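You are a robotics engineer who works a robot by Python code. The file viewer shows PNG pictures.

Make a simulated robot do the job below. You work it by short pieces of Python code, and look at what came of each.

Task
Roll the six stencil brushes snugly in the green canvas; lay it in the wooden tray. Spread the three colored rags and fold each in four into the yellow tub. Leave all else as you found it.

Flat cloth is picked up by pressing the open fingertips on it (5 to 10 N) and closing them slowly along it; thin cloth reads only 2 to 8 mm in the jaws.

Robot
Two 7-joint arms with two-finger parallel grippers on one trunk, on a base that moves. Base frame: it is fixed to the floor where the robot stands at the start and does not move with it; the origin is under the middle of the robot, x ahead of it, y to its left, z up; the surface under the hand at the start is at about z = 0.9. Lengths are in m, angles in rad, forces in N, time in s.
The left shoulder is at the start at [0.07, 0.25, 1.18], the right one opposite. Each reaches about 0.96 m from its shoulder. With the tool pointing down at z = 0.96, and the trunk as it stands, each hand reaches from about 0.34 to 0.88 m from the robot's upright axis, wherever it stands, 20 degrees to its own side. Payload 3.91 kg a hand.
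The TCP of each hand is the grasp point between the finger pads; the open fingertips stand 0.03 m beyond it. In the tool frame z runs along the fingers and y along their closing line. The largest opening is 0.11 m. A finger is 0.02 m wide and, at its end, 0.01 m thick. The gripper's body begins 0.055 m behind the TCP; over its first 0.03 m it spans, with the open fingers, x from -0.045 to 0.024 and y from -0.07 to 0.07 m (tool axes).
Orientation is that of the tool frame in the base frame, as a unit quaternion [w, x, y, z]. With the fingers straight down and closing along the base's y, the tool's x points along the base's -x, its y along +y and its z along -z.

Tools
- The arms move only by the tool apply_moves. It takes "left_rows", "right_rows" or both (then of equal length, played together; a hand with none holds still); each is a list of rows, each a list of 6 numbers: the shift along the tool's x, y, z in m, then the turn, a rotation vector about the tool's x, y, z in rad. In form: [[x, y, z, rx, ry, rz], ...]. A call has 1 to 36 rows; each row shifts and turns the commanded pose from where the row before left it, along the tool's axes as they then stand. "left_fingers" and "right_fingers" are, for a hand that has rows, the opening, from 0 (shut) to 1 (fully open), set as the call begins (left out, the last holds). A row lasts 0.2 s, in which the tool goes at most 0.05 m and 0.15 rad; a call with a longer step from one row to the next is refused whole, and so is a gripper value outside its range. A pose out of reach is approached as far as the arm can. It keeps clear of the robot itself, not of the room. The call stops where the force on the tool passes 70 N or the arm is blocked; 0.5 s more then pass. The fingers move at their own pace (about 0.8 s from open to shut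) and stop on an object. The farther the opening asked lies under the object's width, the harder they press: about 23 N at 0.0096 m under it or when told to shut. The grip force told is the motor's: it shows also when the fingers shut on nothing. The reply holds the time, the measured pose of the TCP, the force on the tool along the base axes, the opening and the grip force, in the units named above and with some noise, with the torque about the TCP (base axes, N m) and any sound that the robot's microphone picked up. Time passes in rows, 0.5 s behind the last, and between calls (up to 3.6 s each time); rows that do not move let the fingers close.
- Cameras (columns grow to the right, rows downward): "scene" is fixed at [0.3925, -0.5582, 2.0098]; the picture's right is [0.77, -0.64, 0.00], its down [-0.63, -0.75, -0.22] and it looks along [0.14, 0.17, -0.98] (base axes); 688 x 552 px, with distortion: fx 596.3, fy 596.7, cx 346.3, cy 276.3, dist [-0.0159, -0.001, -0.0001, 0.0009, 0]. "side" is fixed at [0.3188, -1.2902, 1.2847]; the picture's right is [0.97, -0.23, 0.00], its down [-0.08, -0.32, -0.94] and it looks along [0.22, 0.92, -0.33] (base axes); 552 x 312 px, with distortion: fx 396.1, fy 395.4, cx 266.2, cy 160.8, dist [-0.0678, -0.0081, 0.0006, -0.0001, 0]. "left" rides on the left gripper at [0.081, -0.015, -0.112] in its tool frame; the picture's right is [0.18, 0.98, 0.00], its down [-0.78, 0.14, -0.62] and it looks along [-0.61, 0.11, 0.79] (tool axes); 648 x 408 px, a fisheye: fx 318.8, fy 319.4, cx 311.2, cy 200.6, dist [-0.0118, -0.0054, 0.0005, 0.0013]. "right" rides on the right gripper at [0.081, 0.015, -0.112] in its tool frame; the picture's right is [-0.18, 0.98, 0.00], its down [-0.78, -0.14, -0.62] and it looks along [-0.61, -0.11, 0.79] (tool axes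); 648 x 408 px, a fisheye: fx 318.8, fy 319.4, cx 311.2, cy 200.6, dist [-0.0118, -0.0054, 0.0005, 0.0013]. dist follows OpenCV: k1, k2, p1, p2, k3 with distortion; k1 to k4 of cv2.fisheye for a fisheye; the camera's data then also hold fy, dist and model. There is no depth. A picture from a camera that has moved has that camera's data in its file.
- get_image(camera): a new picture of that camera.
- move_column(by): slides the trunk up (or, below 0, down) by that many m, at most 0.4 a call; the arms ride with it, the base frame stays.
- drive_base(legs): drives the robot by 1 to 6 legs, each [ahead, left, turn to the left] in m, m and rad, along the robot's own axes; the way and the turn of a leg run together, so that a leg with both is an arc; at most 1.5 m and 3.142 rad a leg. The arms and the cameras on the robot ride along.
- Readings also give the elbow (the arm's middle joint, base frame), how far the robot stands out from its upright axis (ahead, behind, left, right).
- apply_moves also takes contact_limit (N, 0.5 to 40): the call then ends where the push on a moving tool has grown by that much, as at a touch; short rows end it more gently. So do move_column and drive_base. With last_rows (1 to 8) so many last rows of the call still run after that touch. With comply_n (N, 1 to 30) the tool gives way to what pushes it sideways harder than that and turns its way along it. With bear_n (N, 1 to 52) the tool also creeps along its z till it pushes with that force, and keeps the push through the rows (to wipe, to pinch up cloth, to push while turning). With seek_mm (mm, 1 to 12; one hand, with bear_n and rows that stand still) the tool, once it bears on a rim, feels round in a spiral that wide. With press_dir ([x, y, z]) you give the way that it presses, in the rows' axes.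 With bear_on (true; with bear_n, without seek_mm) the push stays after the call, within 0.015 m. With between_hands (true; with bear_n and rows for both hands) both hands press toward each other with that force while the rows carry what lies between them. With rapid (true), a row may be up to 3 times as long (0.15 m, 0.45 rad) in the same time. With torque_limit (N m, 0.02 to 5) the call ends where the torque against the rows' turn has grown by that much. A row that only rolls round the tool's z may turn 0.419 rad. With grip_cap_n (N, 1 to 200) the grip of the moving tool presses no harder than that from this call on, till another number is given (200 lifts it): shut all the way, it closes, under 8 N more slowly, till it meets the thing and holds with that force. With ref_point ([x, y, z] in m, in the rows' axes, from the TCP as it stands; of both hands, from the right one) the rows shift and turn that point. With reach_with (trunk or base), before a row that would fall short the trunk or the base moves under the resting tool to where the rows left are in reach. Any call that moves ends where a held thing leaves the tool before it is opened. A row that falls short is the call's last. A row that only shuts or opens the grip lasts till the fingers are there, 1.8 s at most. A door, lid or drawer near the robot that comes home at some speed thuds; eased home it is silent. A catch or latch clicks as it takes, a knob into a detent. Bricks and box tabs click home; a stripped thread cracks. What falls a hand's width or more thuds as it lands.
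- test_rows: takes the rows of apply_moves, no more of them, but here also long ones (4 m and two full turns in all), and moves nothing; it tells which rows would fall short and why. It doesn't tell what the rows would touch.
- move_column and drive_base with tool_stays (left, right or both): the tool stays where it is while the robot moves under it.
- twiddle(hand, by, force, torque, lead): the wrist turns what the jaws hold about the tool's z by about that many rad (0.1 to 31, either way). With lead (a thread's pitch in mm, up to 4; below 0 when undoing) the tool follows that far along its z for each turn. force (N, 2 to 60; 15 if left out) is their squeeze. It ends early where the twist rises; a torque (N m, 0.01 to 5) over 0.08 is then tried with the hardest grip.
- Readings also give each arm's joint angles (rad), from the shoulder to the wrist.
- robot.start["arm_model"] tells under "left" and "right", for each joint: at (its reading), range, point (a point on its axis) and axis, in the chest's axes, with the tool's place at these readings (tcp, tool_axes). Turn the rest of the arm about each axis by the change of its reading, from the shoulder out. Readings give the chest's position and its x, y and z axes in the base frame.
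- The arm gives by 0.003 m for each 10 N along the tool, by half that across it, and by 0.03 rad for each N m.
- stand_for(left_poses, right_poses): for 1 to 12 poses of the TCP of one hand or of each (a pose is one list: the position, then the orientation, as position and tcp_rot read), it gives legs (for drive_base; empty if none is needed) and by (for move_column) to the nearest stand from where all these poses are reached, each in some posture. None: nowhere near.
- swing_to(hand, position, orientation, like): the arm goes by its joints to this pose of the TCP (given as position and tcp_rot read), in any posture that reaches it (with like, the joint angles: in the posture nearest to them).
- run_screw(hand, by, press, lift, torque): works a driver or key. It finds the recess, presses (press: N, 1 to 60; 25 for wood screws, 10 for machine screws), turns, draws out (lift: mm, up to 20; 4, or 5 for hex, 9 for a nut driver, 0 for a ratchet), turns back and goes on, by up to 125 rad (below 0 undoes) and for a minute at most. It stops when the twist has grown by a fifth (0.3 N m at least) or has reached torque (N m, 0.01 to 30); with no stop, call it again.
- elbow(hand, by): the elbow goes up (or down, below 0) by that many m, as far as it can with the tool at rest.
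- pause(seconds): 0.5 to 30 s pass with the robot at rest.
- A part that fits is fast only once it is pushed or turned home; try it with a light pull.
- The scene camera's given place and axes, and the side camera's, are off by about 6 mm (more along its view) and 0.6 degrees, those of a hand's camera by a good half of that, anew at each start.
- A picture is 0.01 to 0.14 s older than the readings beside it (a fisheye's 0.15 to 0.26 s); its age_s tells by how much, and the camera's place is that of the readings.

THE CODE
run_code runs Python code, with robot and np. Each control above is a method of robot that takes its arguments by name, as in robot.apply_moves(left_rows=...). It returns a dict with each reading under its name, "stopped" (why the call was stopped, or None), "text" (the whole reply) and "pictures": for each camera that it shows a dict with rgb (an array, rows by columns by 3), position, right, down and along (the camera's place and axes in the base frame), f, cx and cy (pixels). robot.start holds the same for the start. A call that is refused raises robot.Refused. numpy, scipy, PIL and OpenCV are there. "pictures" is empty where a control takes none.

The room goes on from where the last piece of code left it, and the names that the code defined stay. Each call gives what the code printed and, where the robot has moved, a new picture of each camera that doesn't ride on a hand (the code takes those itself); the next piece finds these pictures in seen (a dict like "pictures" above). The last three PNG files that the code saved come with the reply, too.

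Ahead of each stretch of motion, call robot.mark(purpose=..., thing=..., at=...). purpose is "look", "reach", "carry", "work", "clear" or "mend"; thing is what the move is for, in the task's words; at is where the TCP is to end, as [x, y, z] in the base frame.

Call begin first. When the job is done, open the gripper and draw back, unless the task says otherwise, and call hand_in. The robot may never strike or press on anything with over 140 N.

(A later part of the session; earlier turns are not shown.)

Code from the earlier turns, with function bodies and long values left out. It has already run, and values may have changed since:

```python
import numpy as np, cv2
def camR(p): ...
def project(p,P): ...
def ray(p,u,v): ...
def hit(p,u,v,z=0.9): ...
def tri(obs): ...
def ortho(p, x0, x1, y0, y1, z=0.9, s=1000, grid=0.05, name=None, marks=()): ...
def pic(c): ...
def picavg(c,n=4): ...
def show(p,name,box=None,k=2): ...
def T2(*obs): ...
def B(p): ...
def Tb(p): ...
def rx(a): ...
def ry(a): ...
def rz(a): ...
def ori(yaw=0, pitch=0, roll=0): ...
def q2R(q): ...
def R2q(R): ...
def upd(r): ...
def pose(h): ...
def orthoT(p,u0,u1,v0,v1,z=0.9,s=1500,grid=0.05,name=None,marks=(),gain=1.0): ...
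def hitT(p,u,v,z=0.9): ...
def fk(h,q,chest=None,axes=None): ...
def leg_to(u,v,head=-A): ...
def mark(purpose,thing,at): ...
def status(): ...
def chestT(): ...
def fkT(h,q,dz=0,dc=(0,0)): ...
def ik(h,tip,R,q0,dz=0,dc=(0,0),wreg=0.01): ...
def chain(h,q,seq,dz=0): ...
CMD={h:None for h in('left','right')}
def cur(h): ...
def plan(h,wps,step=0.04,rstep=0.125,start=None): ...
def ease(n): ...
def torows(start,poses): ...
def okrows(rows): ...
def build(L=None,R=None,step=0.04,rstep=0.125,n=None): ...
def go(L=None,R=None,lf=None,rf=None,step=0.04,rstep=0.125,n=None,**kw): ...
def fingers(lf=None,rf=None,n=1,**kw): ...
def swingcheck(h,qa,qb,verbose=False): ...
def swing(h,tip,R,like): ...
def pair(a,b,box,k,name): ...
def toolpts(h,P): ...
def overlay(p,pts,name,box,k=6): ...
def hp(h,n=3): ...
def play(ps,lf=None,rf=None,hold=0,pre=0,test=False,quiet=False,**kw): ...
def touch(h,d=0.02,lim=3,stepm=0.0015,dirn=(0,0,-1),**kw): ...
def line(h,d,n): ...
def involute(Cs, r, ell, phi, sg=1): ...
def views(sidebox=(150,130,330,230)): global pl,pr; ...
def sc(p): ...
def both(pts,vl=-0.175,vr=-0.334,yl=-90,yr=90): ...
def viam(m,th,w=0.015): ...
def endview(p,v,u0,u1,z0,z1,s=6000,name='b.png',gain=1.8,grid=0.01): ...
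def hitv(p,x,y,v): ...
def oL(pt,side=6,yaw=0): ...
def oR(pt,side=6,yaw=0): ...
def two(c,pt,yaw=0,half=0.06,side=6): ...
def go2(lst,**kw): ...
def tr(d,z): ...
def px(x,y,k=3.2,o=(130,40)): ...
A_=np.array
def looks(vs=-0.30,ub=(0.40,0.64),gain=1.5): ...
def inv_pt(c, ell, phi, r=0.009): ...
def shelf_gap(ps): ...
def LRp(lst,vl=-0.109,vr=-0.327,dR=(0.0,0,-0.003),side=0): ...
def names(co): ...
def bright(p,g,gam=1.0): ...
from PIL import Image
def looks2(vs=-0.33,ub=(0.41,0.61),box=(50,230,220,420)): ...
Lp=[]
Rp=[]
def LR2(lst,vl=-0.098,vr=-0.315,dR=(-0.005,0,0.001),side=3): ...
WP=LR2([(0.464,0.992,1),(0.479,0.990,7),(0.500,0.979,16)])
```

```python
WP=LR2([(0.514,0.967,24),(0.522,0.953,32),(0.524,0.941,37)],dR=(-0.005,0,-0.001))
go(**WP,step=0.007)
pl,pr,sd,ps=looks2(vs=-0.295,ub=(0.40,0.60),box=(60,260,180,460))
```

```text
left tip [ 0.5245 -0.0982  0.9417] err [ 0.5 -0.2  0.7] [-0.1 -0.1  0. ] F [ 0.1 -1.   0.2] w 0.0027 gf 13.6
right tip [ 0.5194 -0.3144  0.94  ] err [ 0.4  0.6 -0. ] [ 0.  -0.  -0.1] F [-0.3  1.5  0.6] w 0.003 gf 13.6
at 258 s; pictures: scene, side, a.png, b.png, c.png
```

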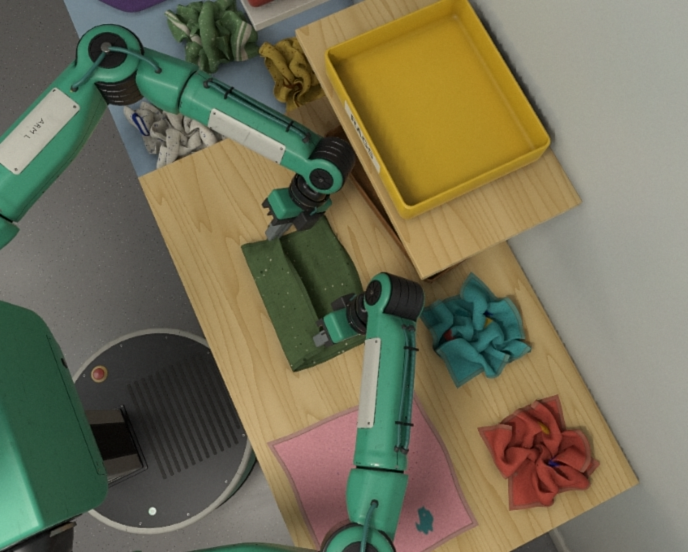

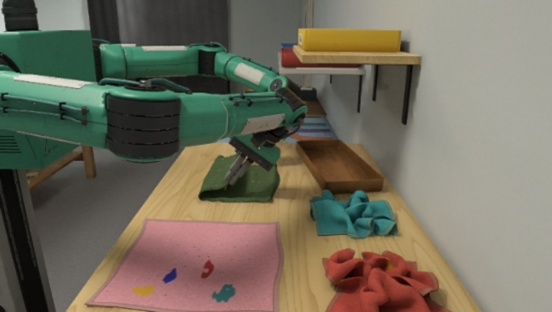

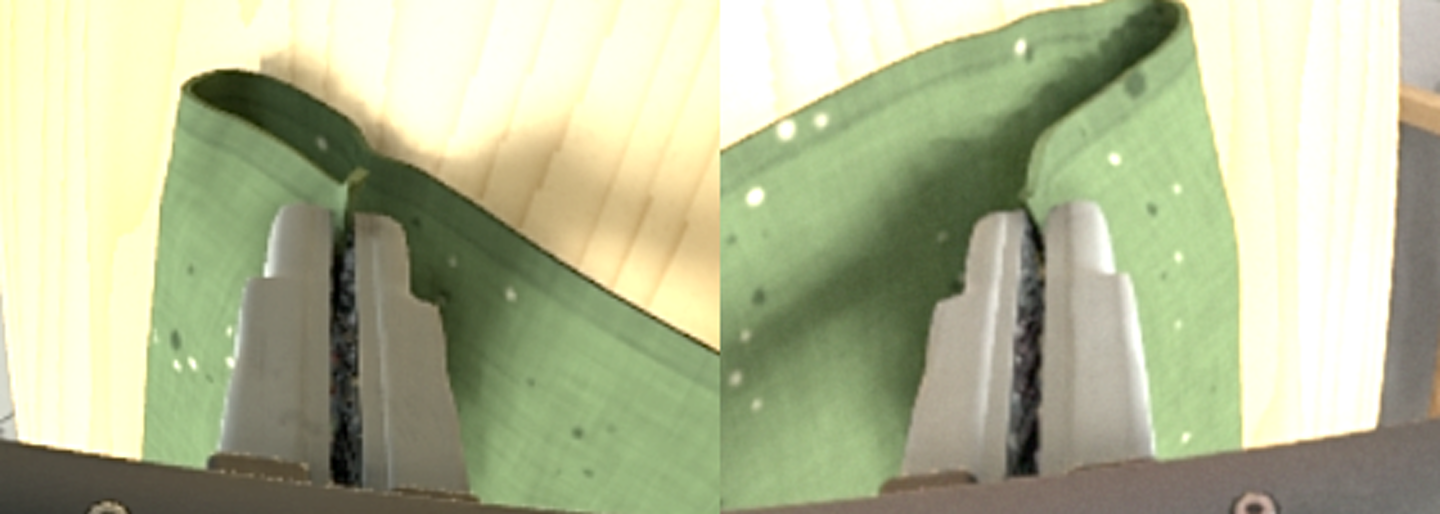

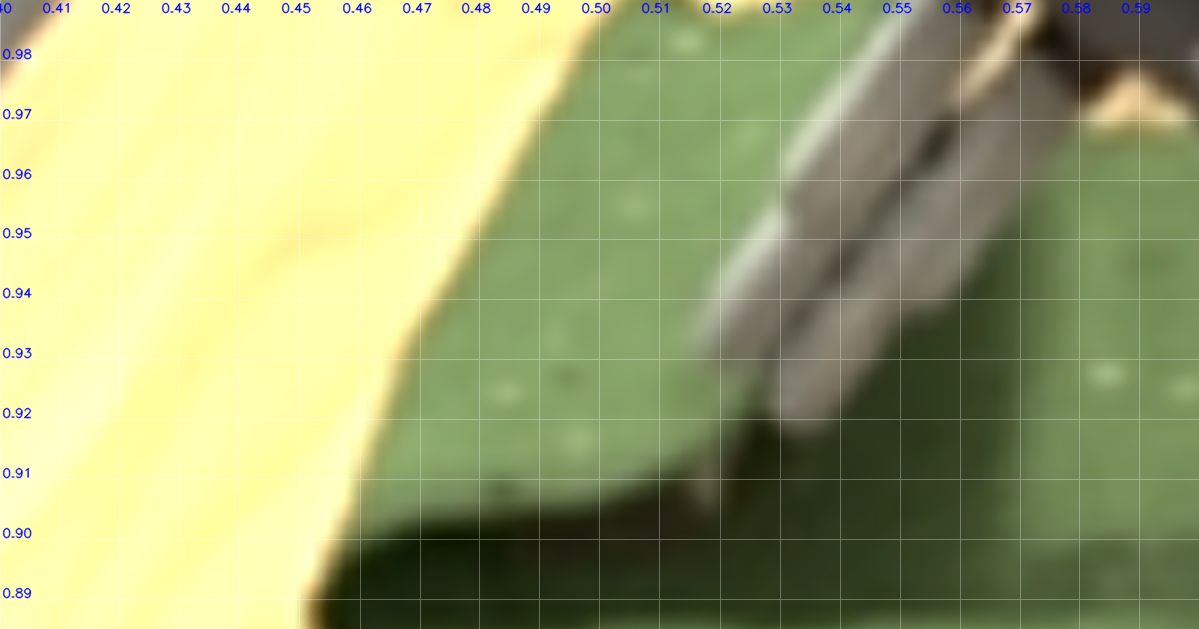

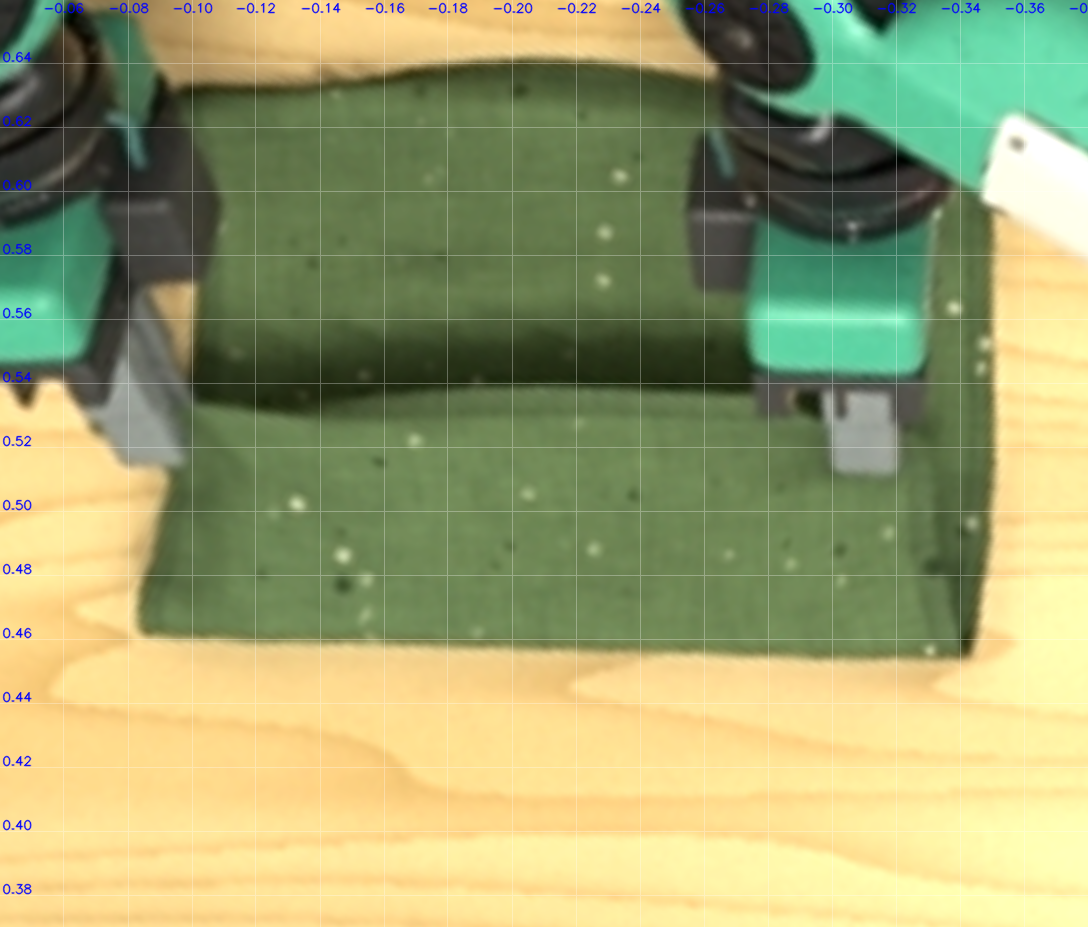

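```python
WP=LR2([(0.523,0.929,40),(0.520,0.919,42)],dR=(-0.004,0,-0.003),vr=-0.316)
go(**WP,step=0.006)
mark('clear','green canvas near flap',(0.55,-0.32,0.925))
WP=LR2([(0.528,0.921,42),(0.545,0.924,38)],dR=(-0.004,0,-0.003),vr=-0.316)
go(**WP,lf=0.012,rf=0.012,pre=1,step=0.01)
Lp=[(A_([0.575,-0.105,0.929]),oL(18,2)),(A_([0.612,-0.113,0.922]),oL(-1,0))]
Rp=[(A_([0.572,-0.322,0.926]),oR(18,2)),(A_([0.604,-0.330,0.919]),oR(-1,0))]
print(shelf_gap(Lp))
mark('reach','green canvas far edge',Rp[-1][0])
go(L=Lp,R=Rp,lf=0.03,rf=0.03)
pl,pr,sd,ps=looks2(vs=-0.295,ub=(0.43,0.63),box=(60,260,180,460))
orthoT(pl,0.54,0.68,-0.17,-0.05,0.905,5000,0.01,'l.png',gain=1.4)
orthoT(pr,0.54,0.68,-0.39,-0.27,0.902,5000,0.01,'r.png',gain=1.4)
Image.fromarray(np.hstack([np.array(Image.open('l.png')),np.array(Image.open('r.png'))])).save('a.png')
Image.open('b.png').save('b.png');Image.open('c.png').save('c.png')
```

```text
left tip [ 0.5205 -0.0984  0.9186] err [ 0.5 -0.4 -0.4] [0.3 0.2 0.1] F [ 0.1 -1.6  0.2] w 0.0027 gf 14.2
right tip [ 0.5162 -0.316   0.9162] err [ 0.2 -0.   0.2] [ 0.3 -0.1  0.2] F [-0.1  2.5  1. ] w 0.003 gf 13.3
left tip [ 0.5447 -0.0972  0.9247] err [-0.3  0.8  0.7] [-0.2  0.1  0. ] F [ 0.1 -0.6  0. ] w 0.0126 gf 0.0
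right tip [ 0.5408 -0.3161  0.9201] err [-0.2 -0.1 -0.9] [-0.1  0.3 -0.2] F [-0.3  1.   0.5] w 0.012 gf 0.1
[0.081 0.101]
left tip [ 0.6112 -0.1131  0.9213] err [-0.8 -0.1 -0.7] [ 0.   0.1 -0. ] F [-0.1  0.2  0. ] w 0.0298 gf 0.0
right tip [ 0.6036 -0.3295  0.9189] err [-0.4  0.5 -0.1] [-0.1  0.1 -0. ] F [-0.4 -0.   0.6] w 0.0301 gf 0.0
at 264 s; pictures: scene, side, a.png, b.png, c.png
```

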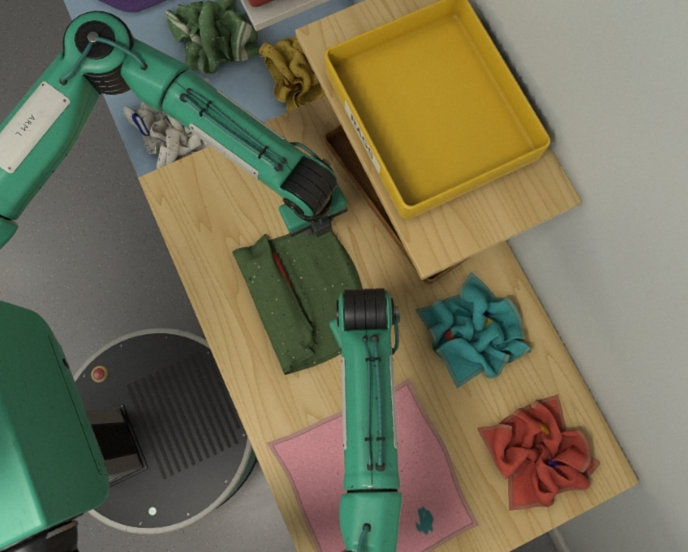

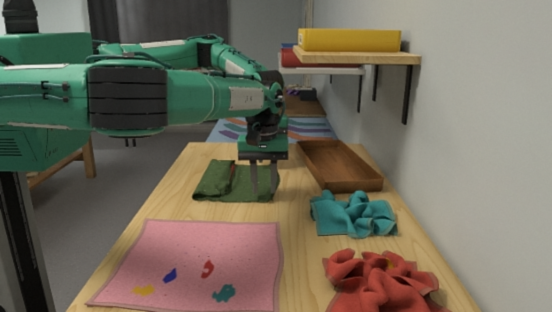

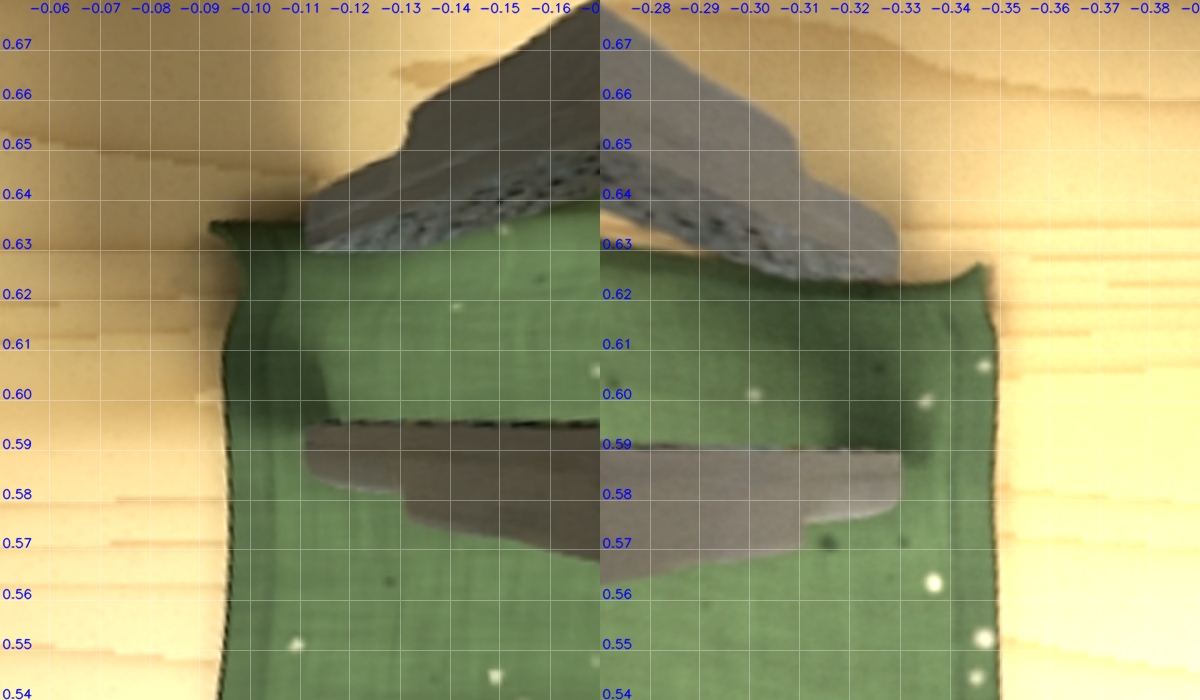

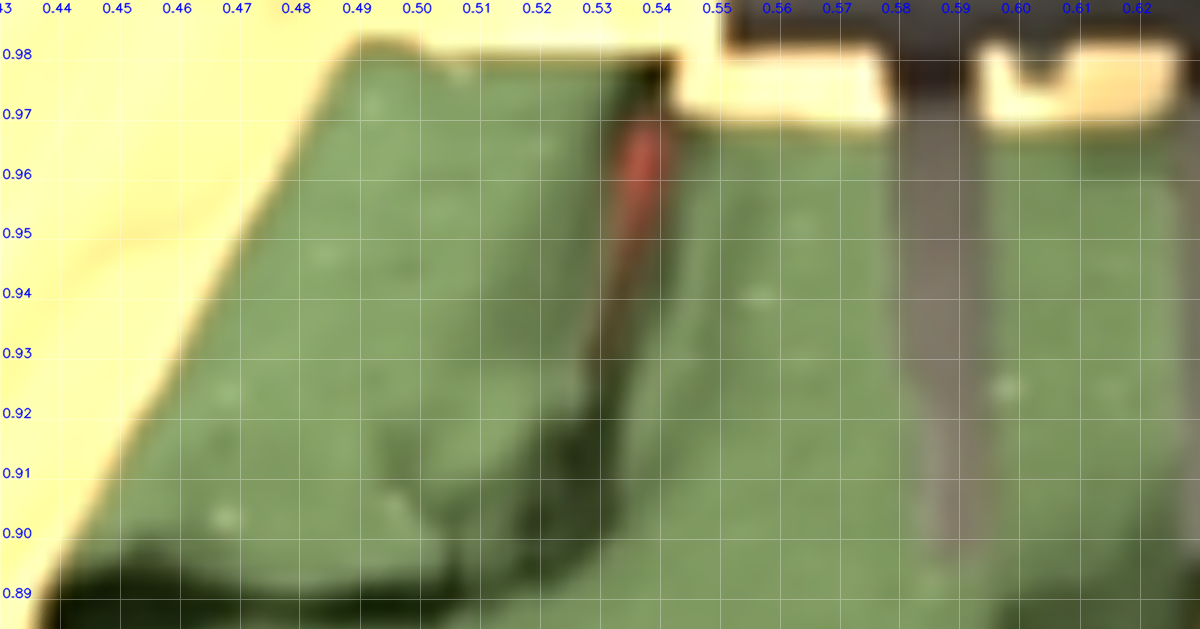

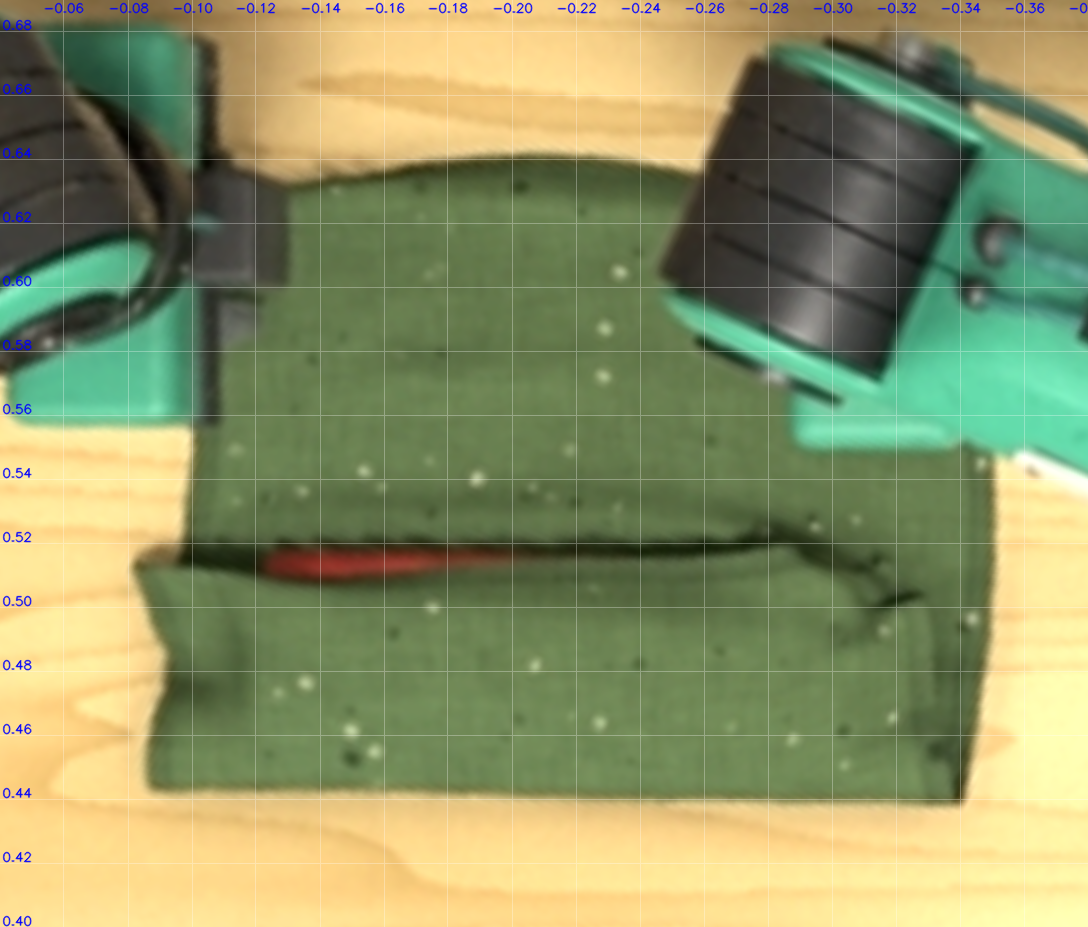

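```python
Lp=[(A_([0.572,-0.100,0.931]),oL(16,0)),(A_([0.545,-0.092,0.927]),oL(34,0)),(A_([0.528,-0.090,0.9232]),oL(42,0))]
print(shelf_gap(Lp))
mark('mend','green canvas near flap, left corner',Lp[-1][0])
go(L=Lp)
pl=hp('left',6)
show(bright(pl,1.8,0.8),'a.png',(220,40,420,200),5)
ps=sc(picavg('scene',4))
orthoT(ps,0.42,0.58,-0.36,-0.04,0.915,3600,0.01,'c.png',gain=1.8)
```

```text
[0.083 0.099 0.121]
left tip [ 0.5277 -0.0902  0.9228] err [-0.3 -0.2 -0.4] [ 0.1 -0.2 -0.1] F [ 0.4 -0.5 -0.3] w 0.0298 gf 0.2
at 266 s; pictures: scene, side, a.png, c.png
```

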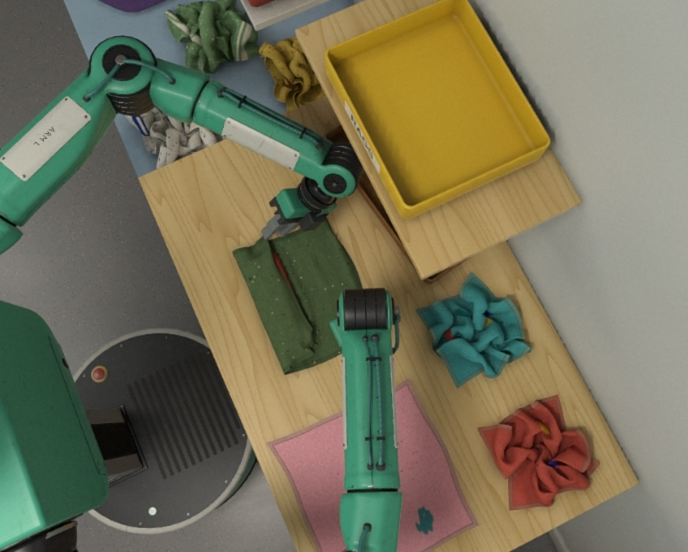

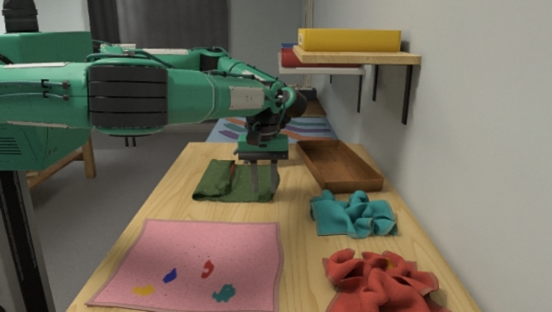

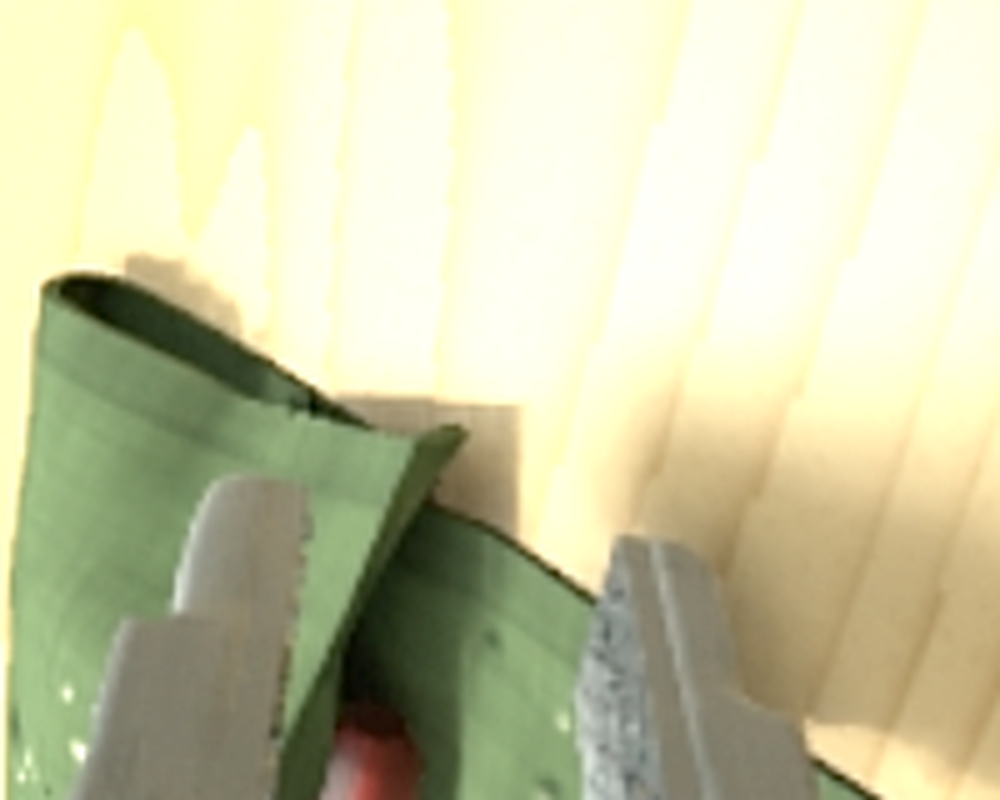

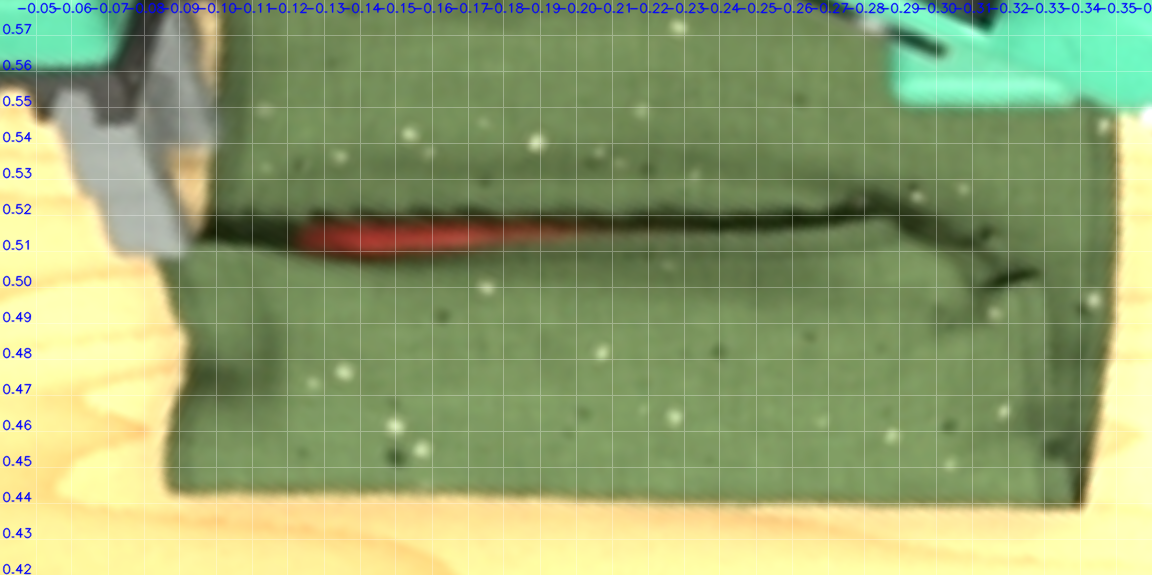

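```python
go(L=[(A_([0.497,-0.092,0.9232]),oL(42,0))],step=0.009)
go(L=[(A_([0.497,-0.092,0.9215]),oL(42,0))],lf=0,n=6,grip_cap_n=14,hold=1)
mark('work','green canvas near flap, turned back',(0.432,-0.092,0.962))
Lp=[(A_([0.492,-0.092,0.941]),oL(30,3)),(A_([0.476,-0.092,0.955]),oL(18,8)),(A_([0.455,-0.092,0.962]),oL(7,12)),(A_([0.433,-0.092,0.962]),oL(0,15))]
Rp=[(A_([0.585,-0.32,0.945]),oR(-2,2)),(A_([0.54,-0.28,0.968]),oR(-1,6)),(A_([0.49,-0.23,0.972]),oR(0,10)),(A_([0.453,-0.19,0.965]),oR(0,12))]
go(L=Lp,R=Rp,rf=0.04,step=0.022)
pr=hp('right',4)
show(bright(pr,1.4,0.9),'a.png',(130,40,520,260),2.6)
sd=picavg('side',6)
endview(sd,-0.19,0.38,0.62,0.86,1.02,s=4500,name='b.png')
pl=hp('left',4)
show(bright(pl,1.6,0.9),'c.png',(240,60,480,260),4)
```

```text
left tip [ 0.4969 -0.0914  0.923 ] err [-0.1  0.6 -0.2] [ 0.1 -0.3 -0.1] F [ 0.  -0.4 -0.1] w 0.0298 gf 0.1
left tip [ 0.4978 -0.0926  0.9224] err [ 0.8 -0.6  0.9] [-0.   0.1 -0.1] F [-0.1 -0.1  0.3] w 0.0022 gf 14.2
left tip [ 0.4329 -0.0919  0.962 ] err [-0.1  0.1 -0. ] [-0.5  0.5  0. ] F [-0.1 -0.   0.2] w 0.0022 gf 14.1
right tip [ 0.4526 -0.1901  0.9644] err [-0.4 -0.1 -0.6] [-0.1 -0.1  0.1] F [-0.5 -0.   0.2] w 0.04 gf 0.1
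at 272 s; pictures: scene, side, a.png, b.png, c.png
```

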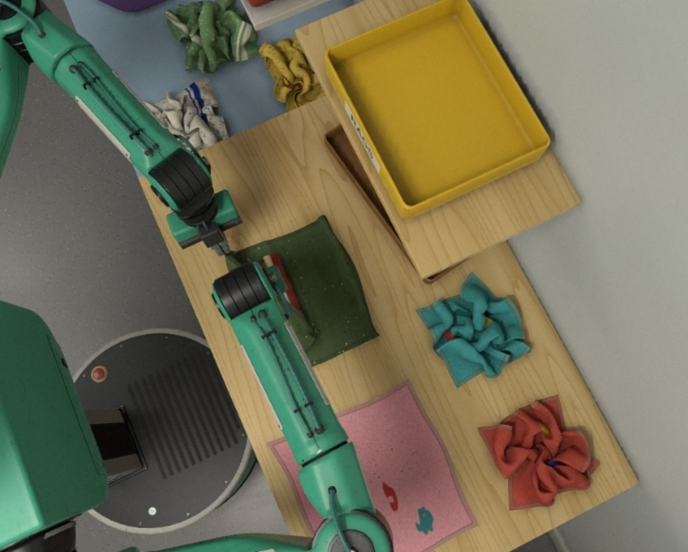

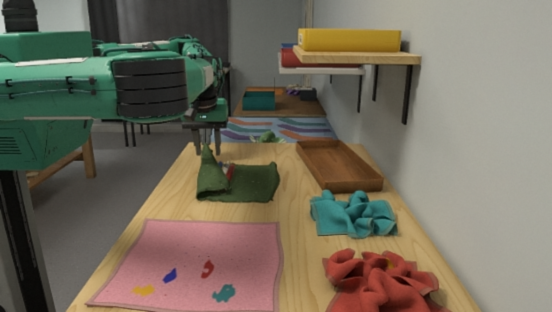

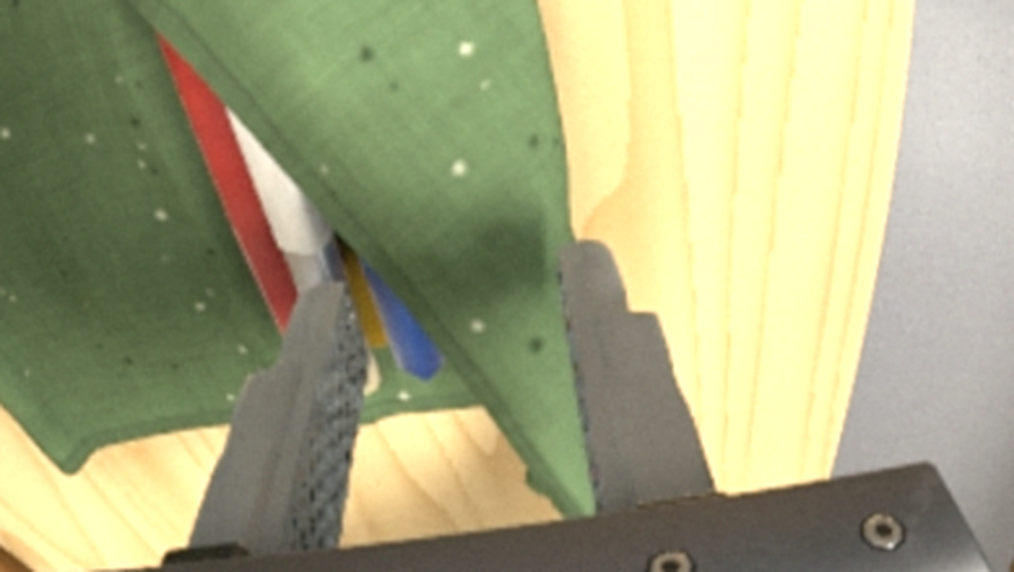

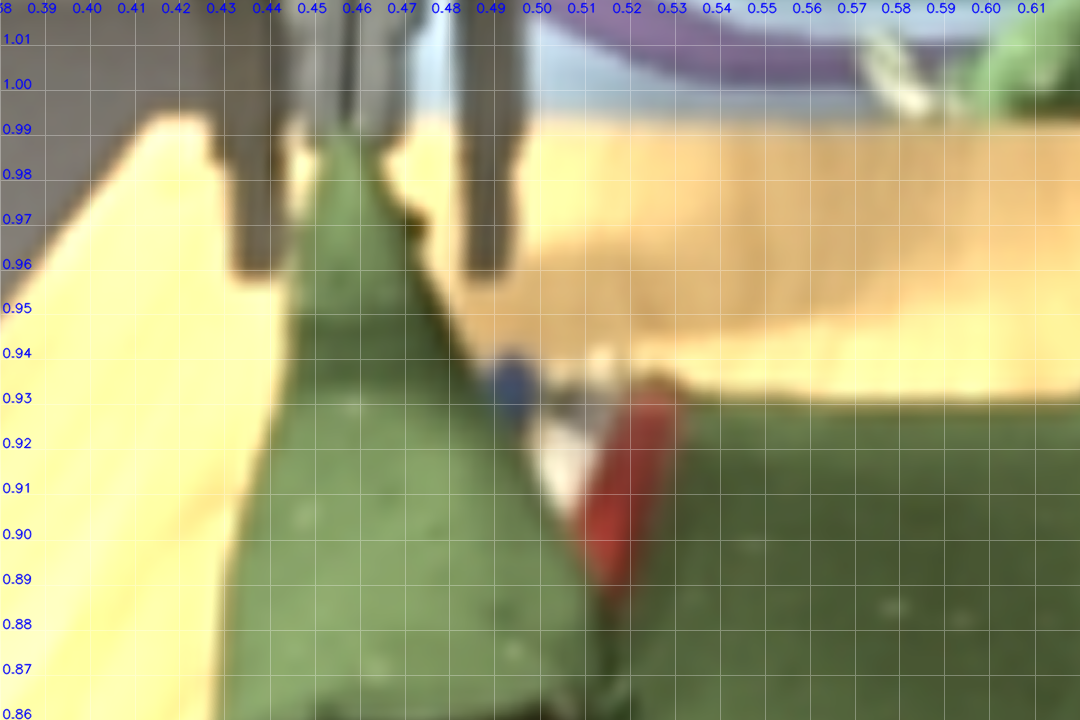

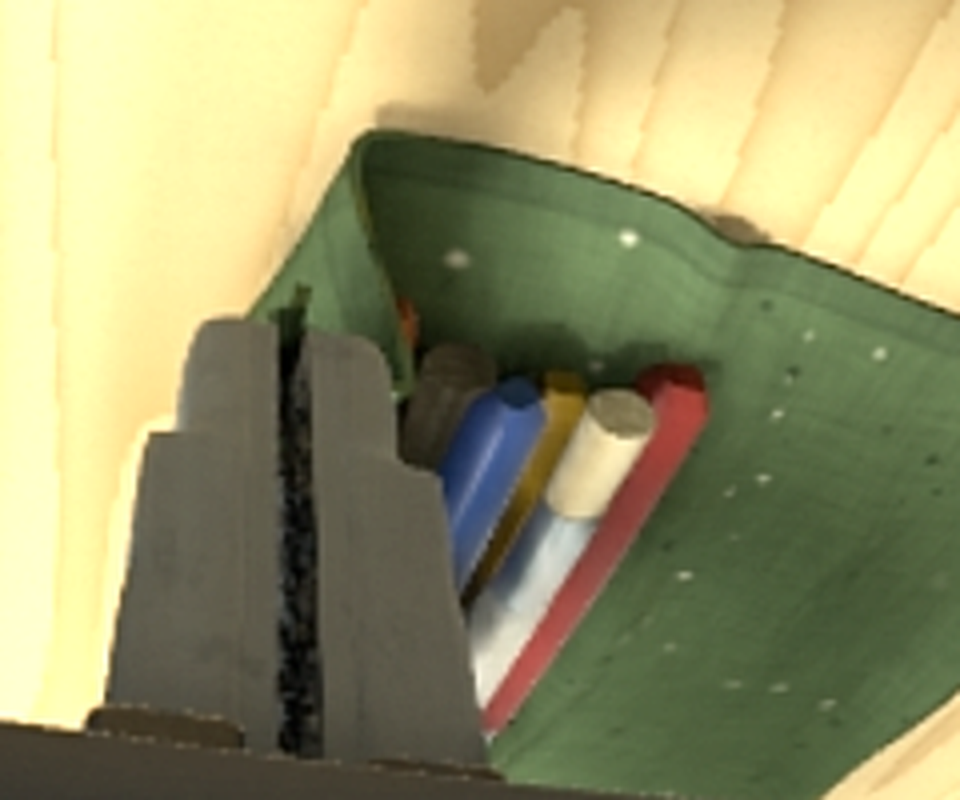

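```python
Lp=[(A_([0.437,-0.090,0.970]),oL(0,21)),(A_([0.438,-0.090,0.972]),oL(0,22))]
Rp=[(A_([0.457,-0.170,0.955]),oR(0,15)),(A_([0.458,-0.167,0.9285]),oR(0,16))]
go(L=Lp,R=Rp,test=True)
mark('reach','green canvas near flap, raised edge',Rp[-1][0])
go(L=Lp,R=Rp,step=0.012)
pr=hp('right',4)
show(bright(pr,1.4,0.9),'a.png',(130,40,520,260),2.6)
sd=picavg('side',6)
endview(sd,-0.17,0.38,0.62,0.86,1.02,s=4500,name='b.png')
pl=hp('left',4)
show(bright(pl,1.6,0.9),'c.png',(240,60,480,260),4)
```

```text
every row is in reach
left tip [ 0.4385 -0.0895  0.9715] err [ 0.5  0.5 -0.5] [ 0.5 -0.1 -0. ] F [-0.3 -0.3  0. ] w 0.0022 gf 13.7
right tip [ 0.4586 -0.1666  0.9287] err [0.6 0.4 0.2] [-0.2 -0.  -0. ] F [-0.5 -0.1  0.7] w 0.04 gf 0.2
at 274 s; pictures: scene, side, a.png, b.png, c.png
```

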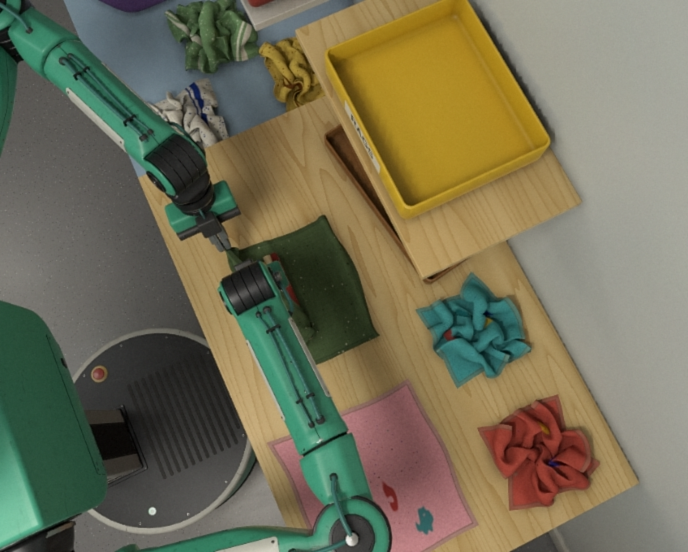

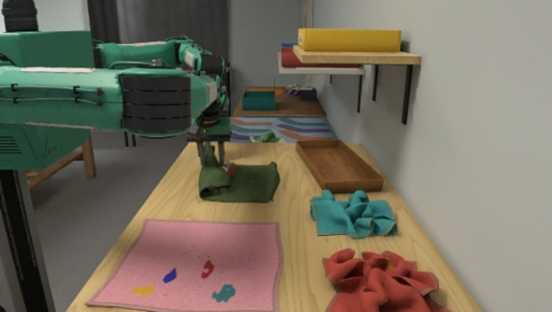

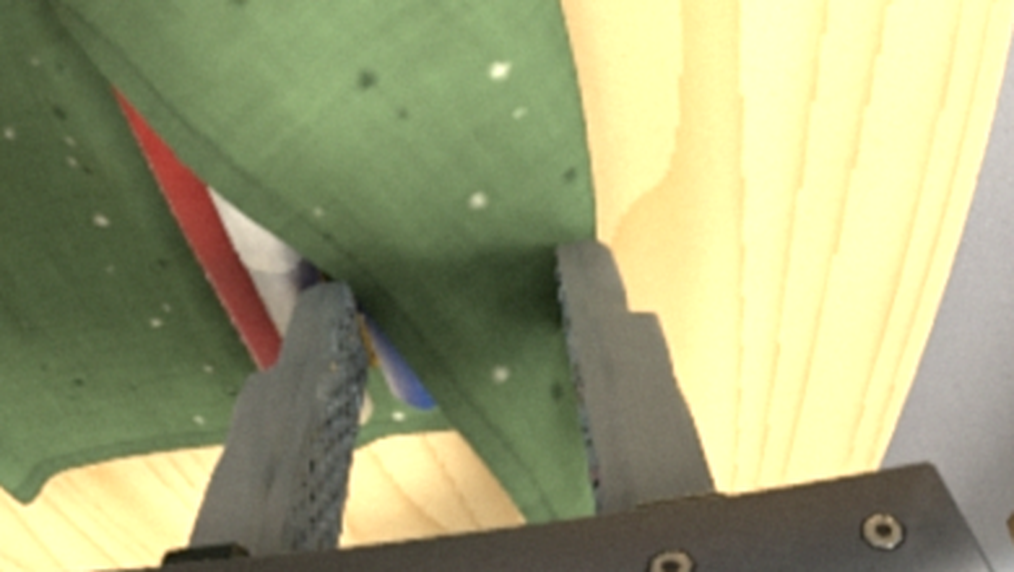

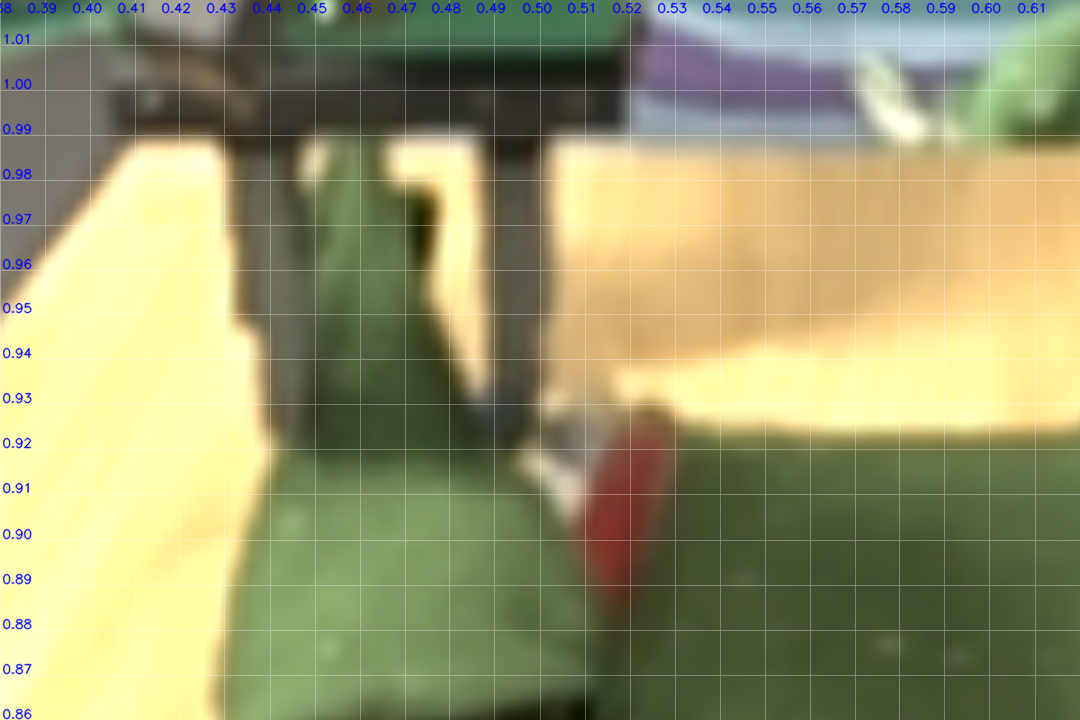

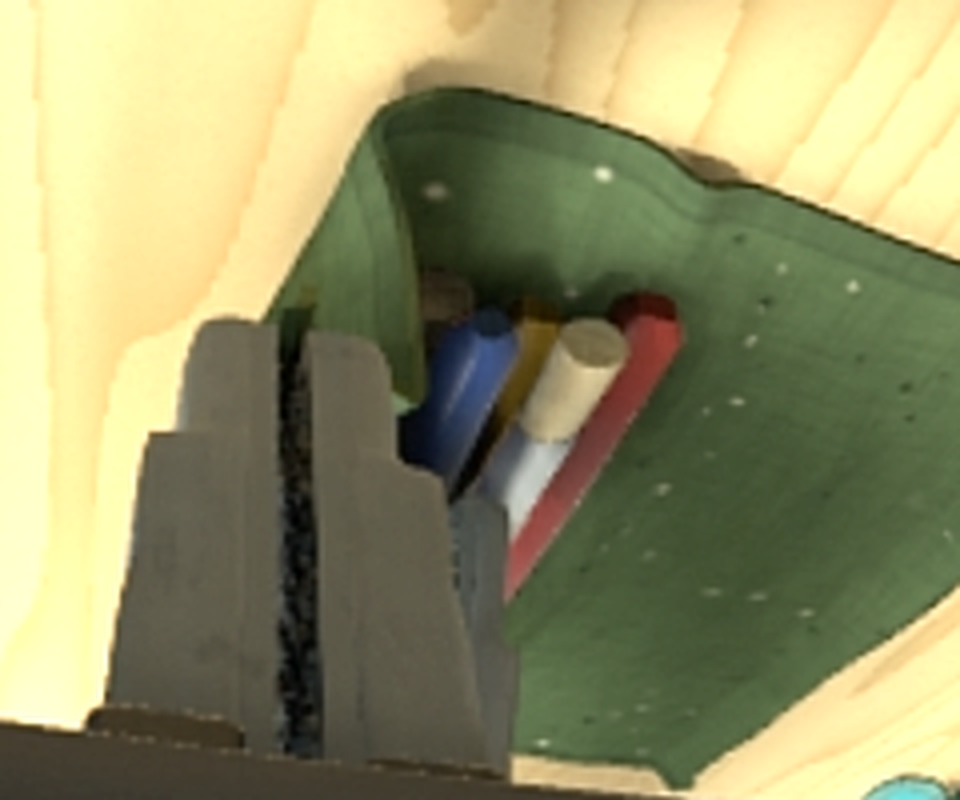

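```python
Lp=[(A_([0.437,-0.089,0.972]),oL(0,26))]
Rp=[(A_([0.456,-0.153,0.9275]),oR(3,17))]
go(L=Lp,R=Rp,test=True)
go(L=Lp,R=Rp,n=3)
go(L=[(A_([0.428,-0.089,0.966]),oL(0,26))],R=[(A_([0.437,-0.153,0.927]),oR(0,17))],rf=0.009,n=7,grip_cap_n=14)
pr=hp('right',4)
show(bright(pr,1.4,0.9),'a.png',(130,40,520,260),2.6)
sd=picavg('side',6)
endview(sd,-0.155,0.38,0.62,0.86,1.02,s=4500,name='b.png')
pl=hp('left',4)
show(bright(pl,1.6,0.9),'c.png',(240,60,480,260),4)
```

```text
every row is in reach
left tip [ 0.4368 -0.0896  0.9722] err [-0.2 -0.6  0.2] [-0.2  0.1  0. ] F [0.1 0.1 0.2] w 0.0022 gf 14.0
right tip [ 0.4554 -0.1531  0.9272] err [-0.6 -0.1 -0.3] [-0.1 -0.1 -0. ] F [-0.3 -0.5  0.5] w 0.04 gf 0.5
left tip [ 0.4279 -0.0895  0.9661] err [-0.1 -0.5  0.1] [-0.1 -0.4  0. ] F [-0.2 -0.1  0. ] w 0.0022 gf 14.2
right tip [ 0.437  -0.1535  0.9287] err [-0.  -0.5  1.7] [ 0.1 -0.  -0. ] F [ 0.2 -0.3  3.1] w 0.0083 gf 0.1
at 278 s; pictures: scene, side, a.png, b.png, c.png
```

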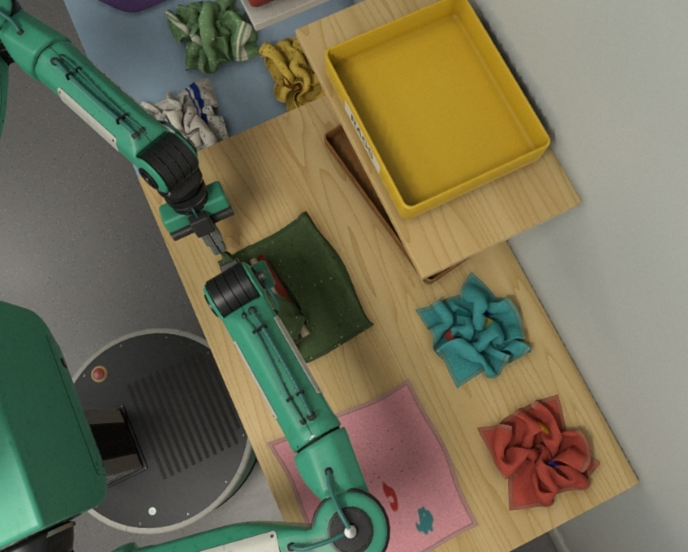

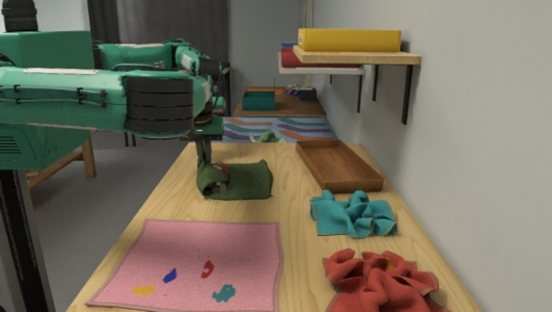

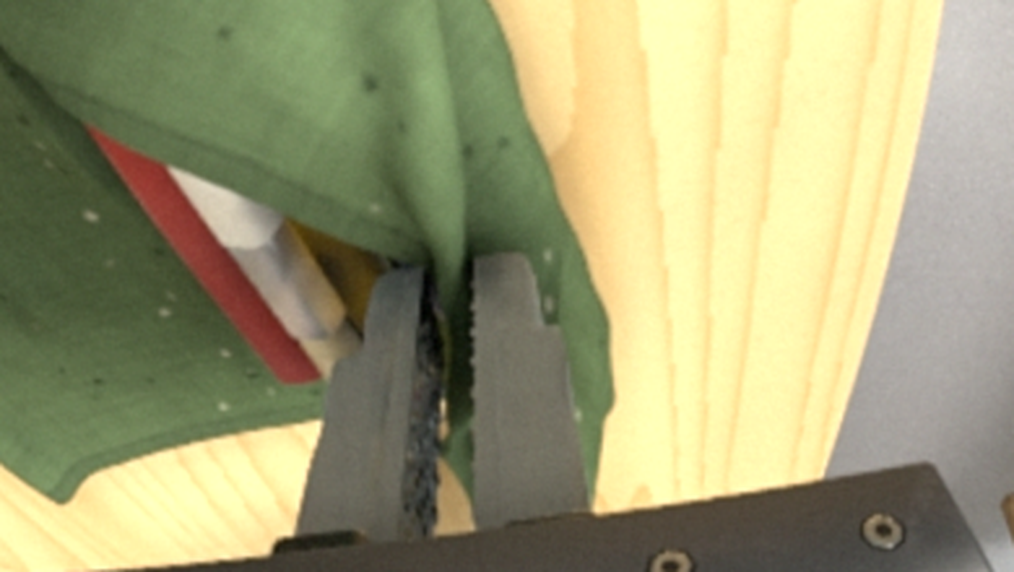

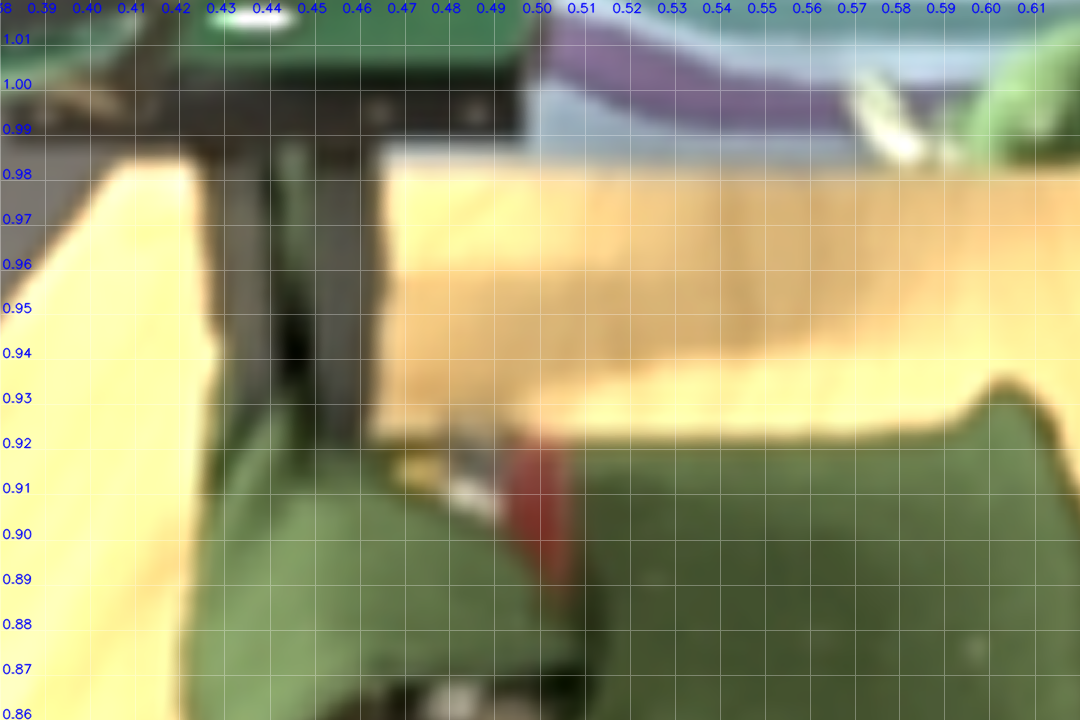

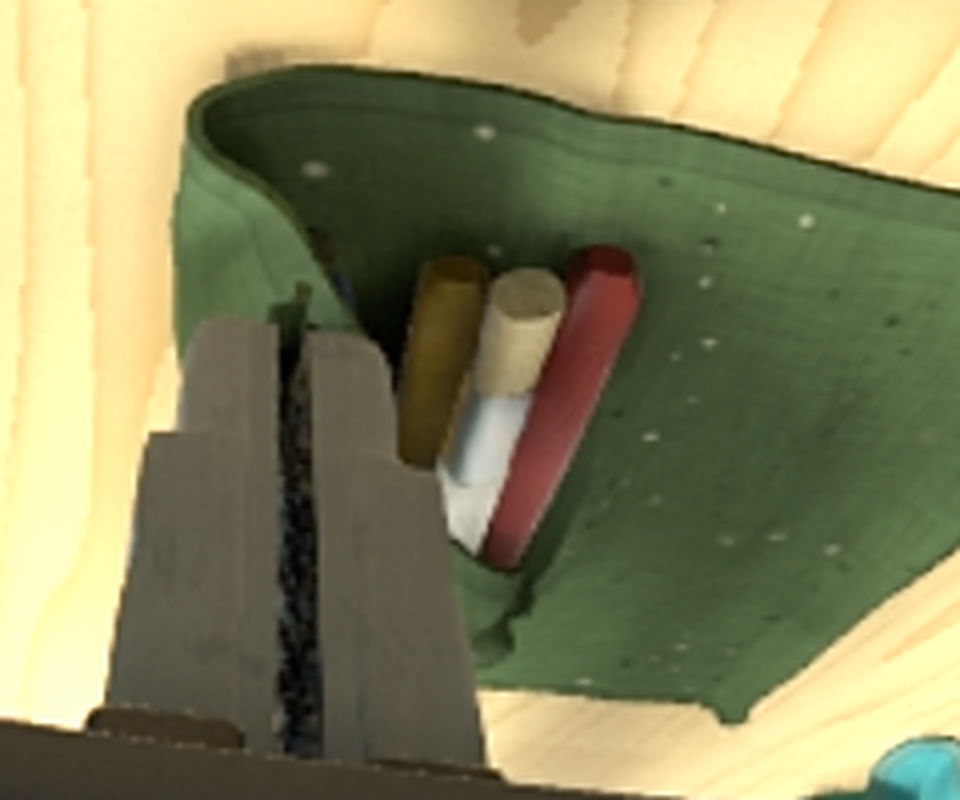

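```python
r=fingers(rf=0,n=1,grip_cap_n=14)
CMD['right']=None
mark('work','green canvas near flap, turned back',(0.41,-0.155,0.955))
go(L=[(A_([0.42,-0.089,0.966]),oL(0,26)),(A_([0.404,-0.089,0.958]),oL(-3,26))],R=[(A_([0.428,-0.155,0.950]),oR(0,17)),(A_([0.408,-0.156,0.955]),oR(-3,17))],step=0.01)
pr=hp('right',4)
show(bright(pr,1.4,0.9),'a.png',(130,0,520,260),2.6)
sd=picavg('side',6)
endview(sd,-0.29,0.36,0.60,0.88,1.04,s=4500,name='b.png')
pl=hp('left',4)
show(bright(pl,1.6,0.9),'c.png',(240,60,480,260),4)
```

```text
right tip [ 0.4369 -0.1535  0.9271] err [-0.1  0.  -1.6] [-0.2  0.1  0.1] F [-0.2 -0.1  0.2] w 0.0026 gf 13.6
left tip [ 0.4039 -0.0884  0.9581] err [-0.1  0.6  0.1] [0.2 0.4 0.1] F [-0.   0.1  0.6] w 0.0022 gf 13.8
right tip [ 0.4087 -0.1565  0.955 ] err [ 0.7 -0.5  0. ] [ 0.4  0.3 -0. ] F [ 0.  -0.1 -0.1] w 0.0026 gf 14.3
at 281 s; pictures: scene, side, a.png, b.png, c.png
```

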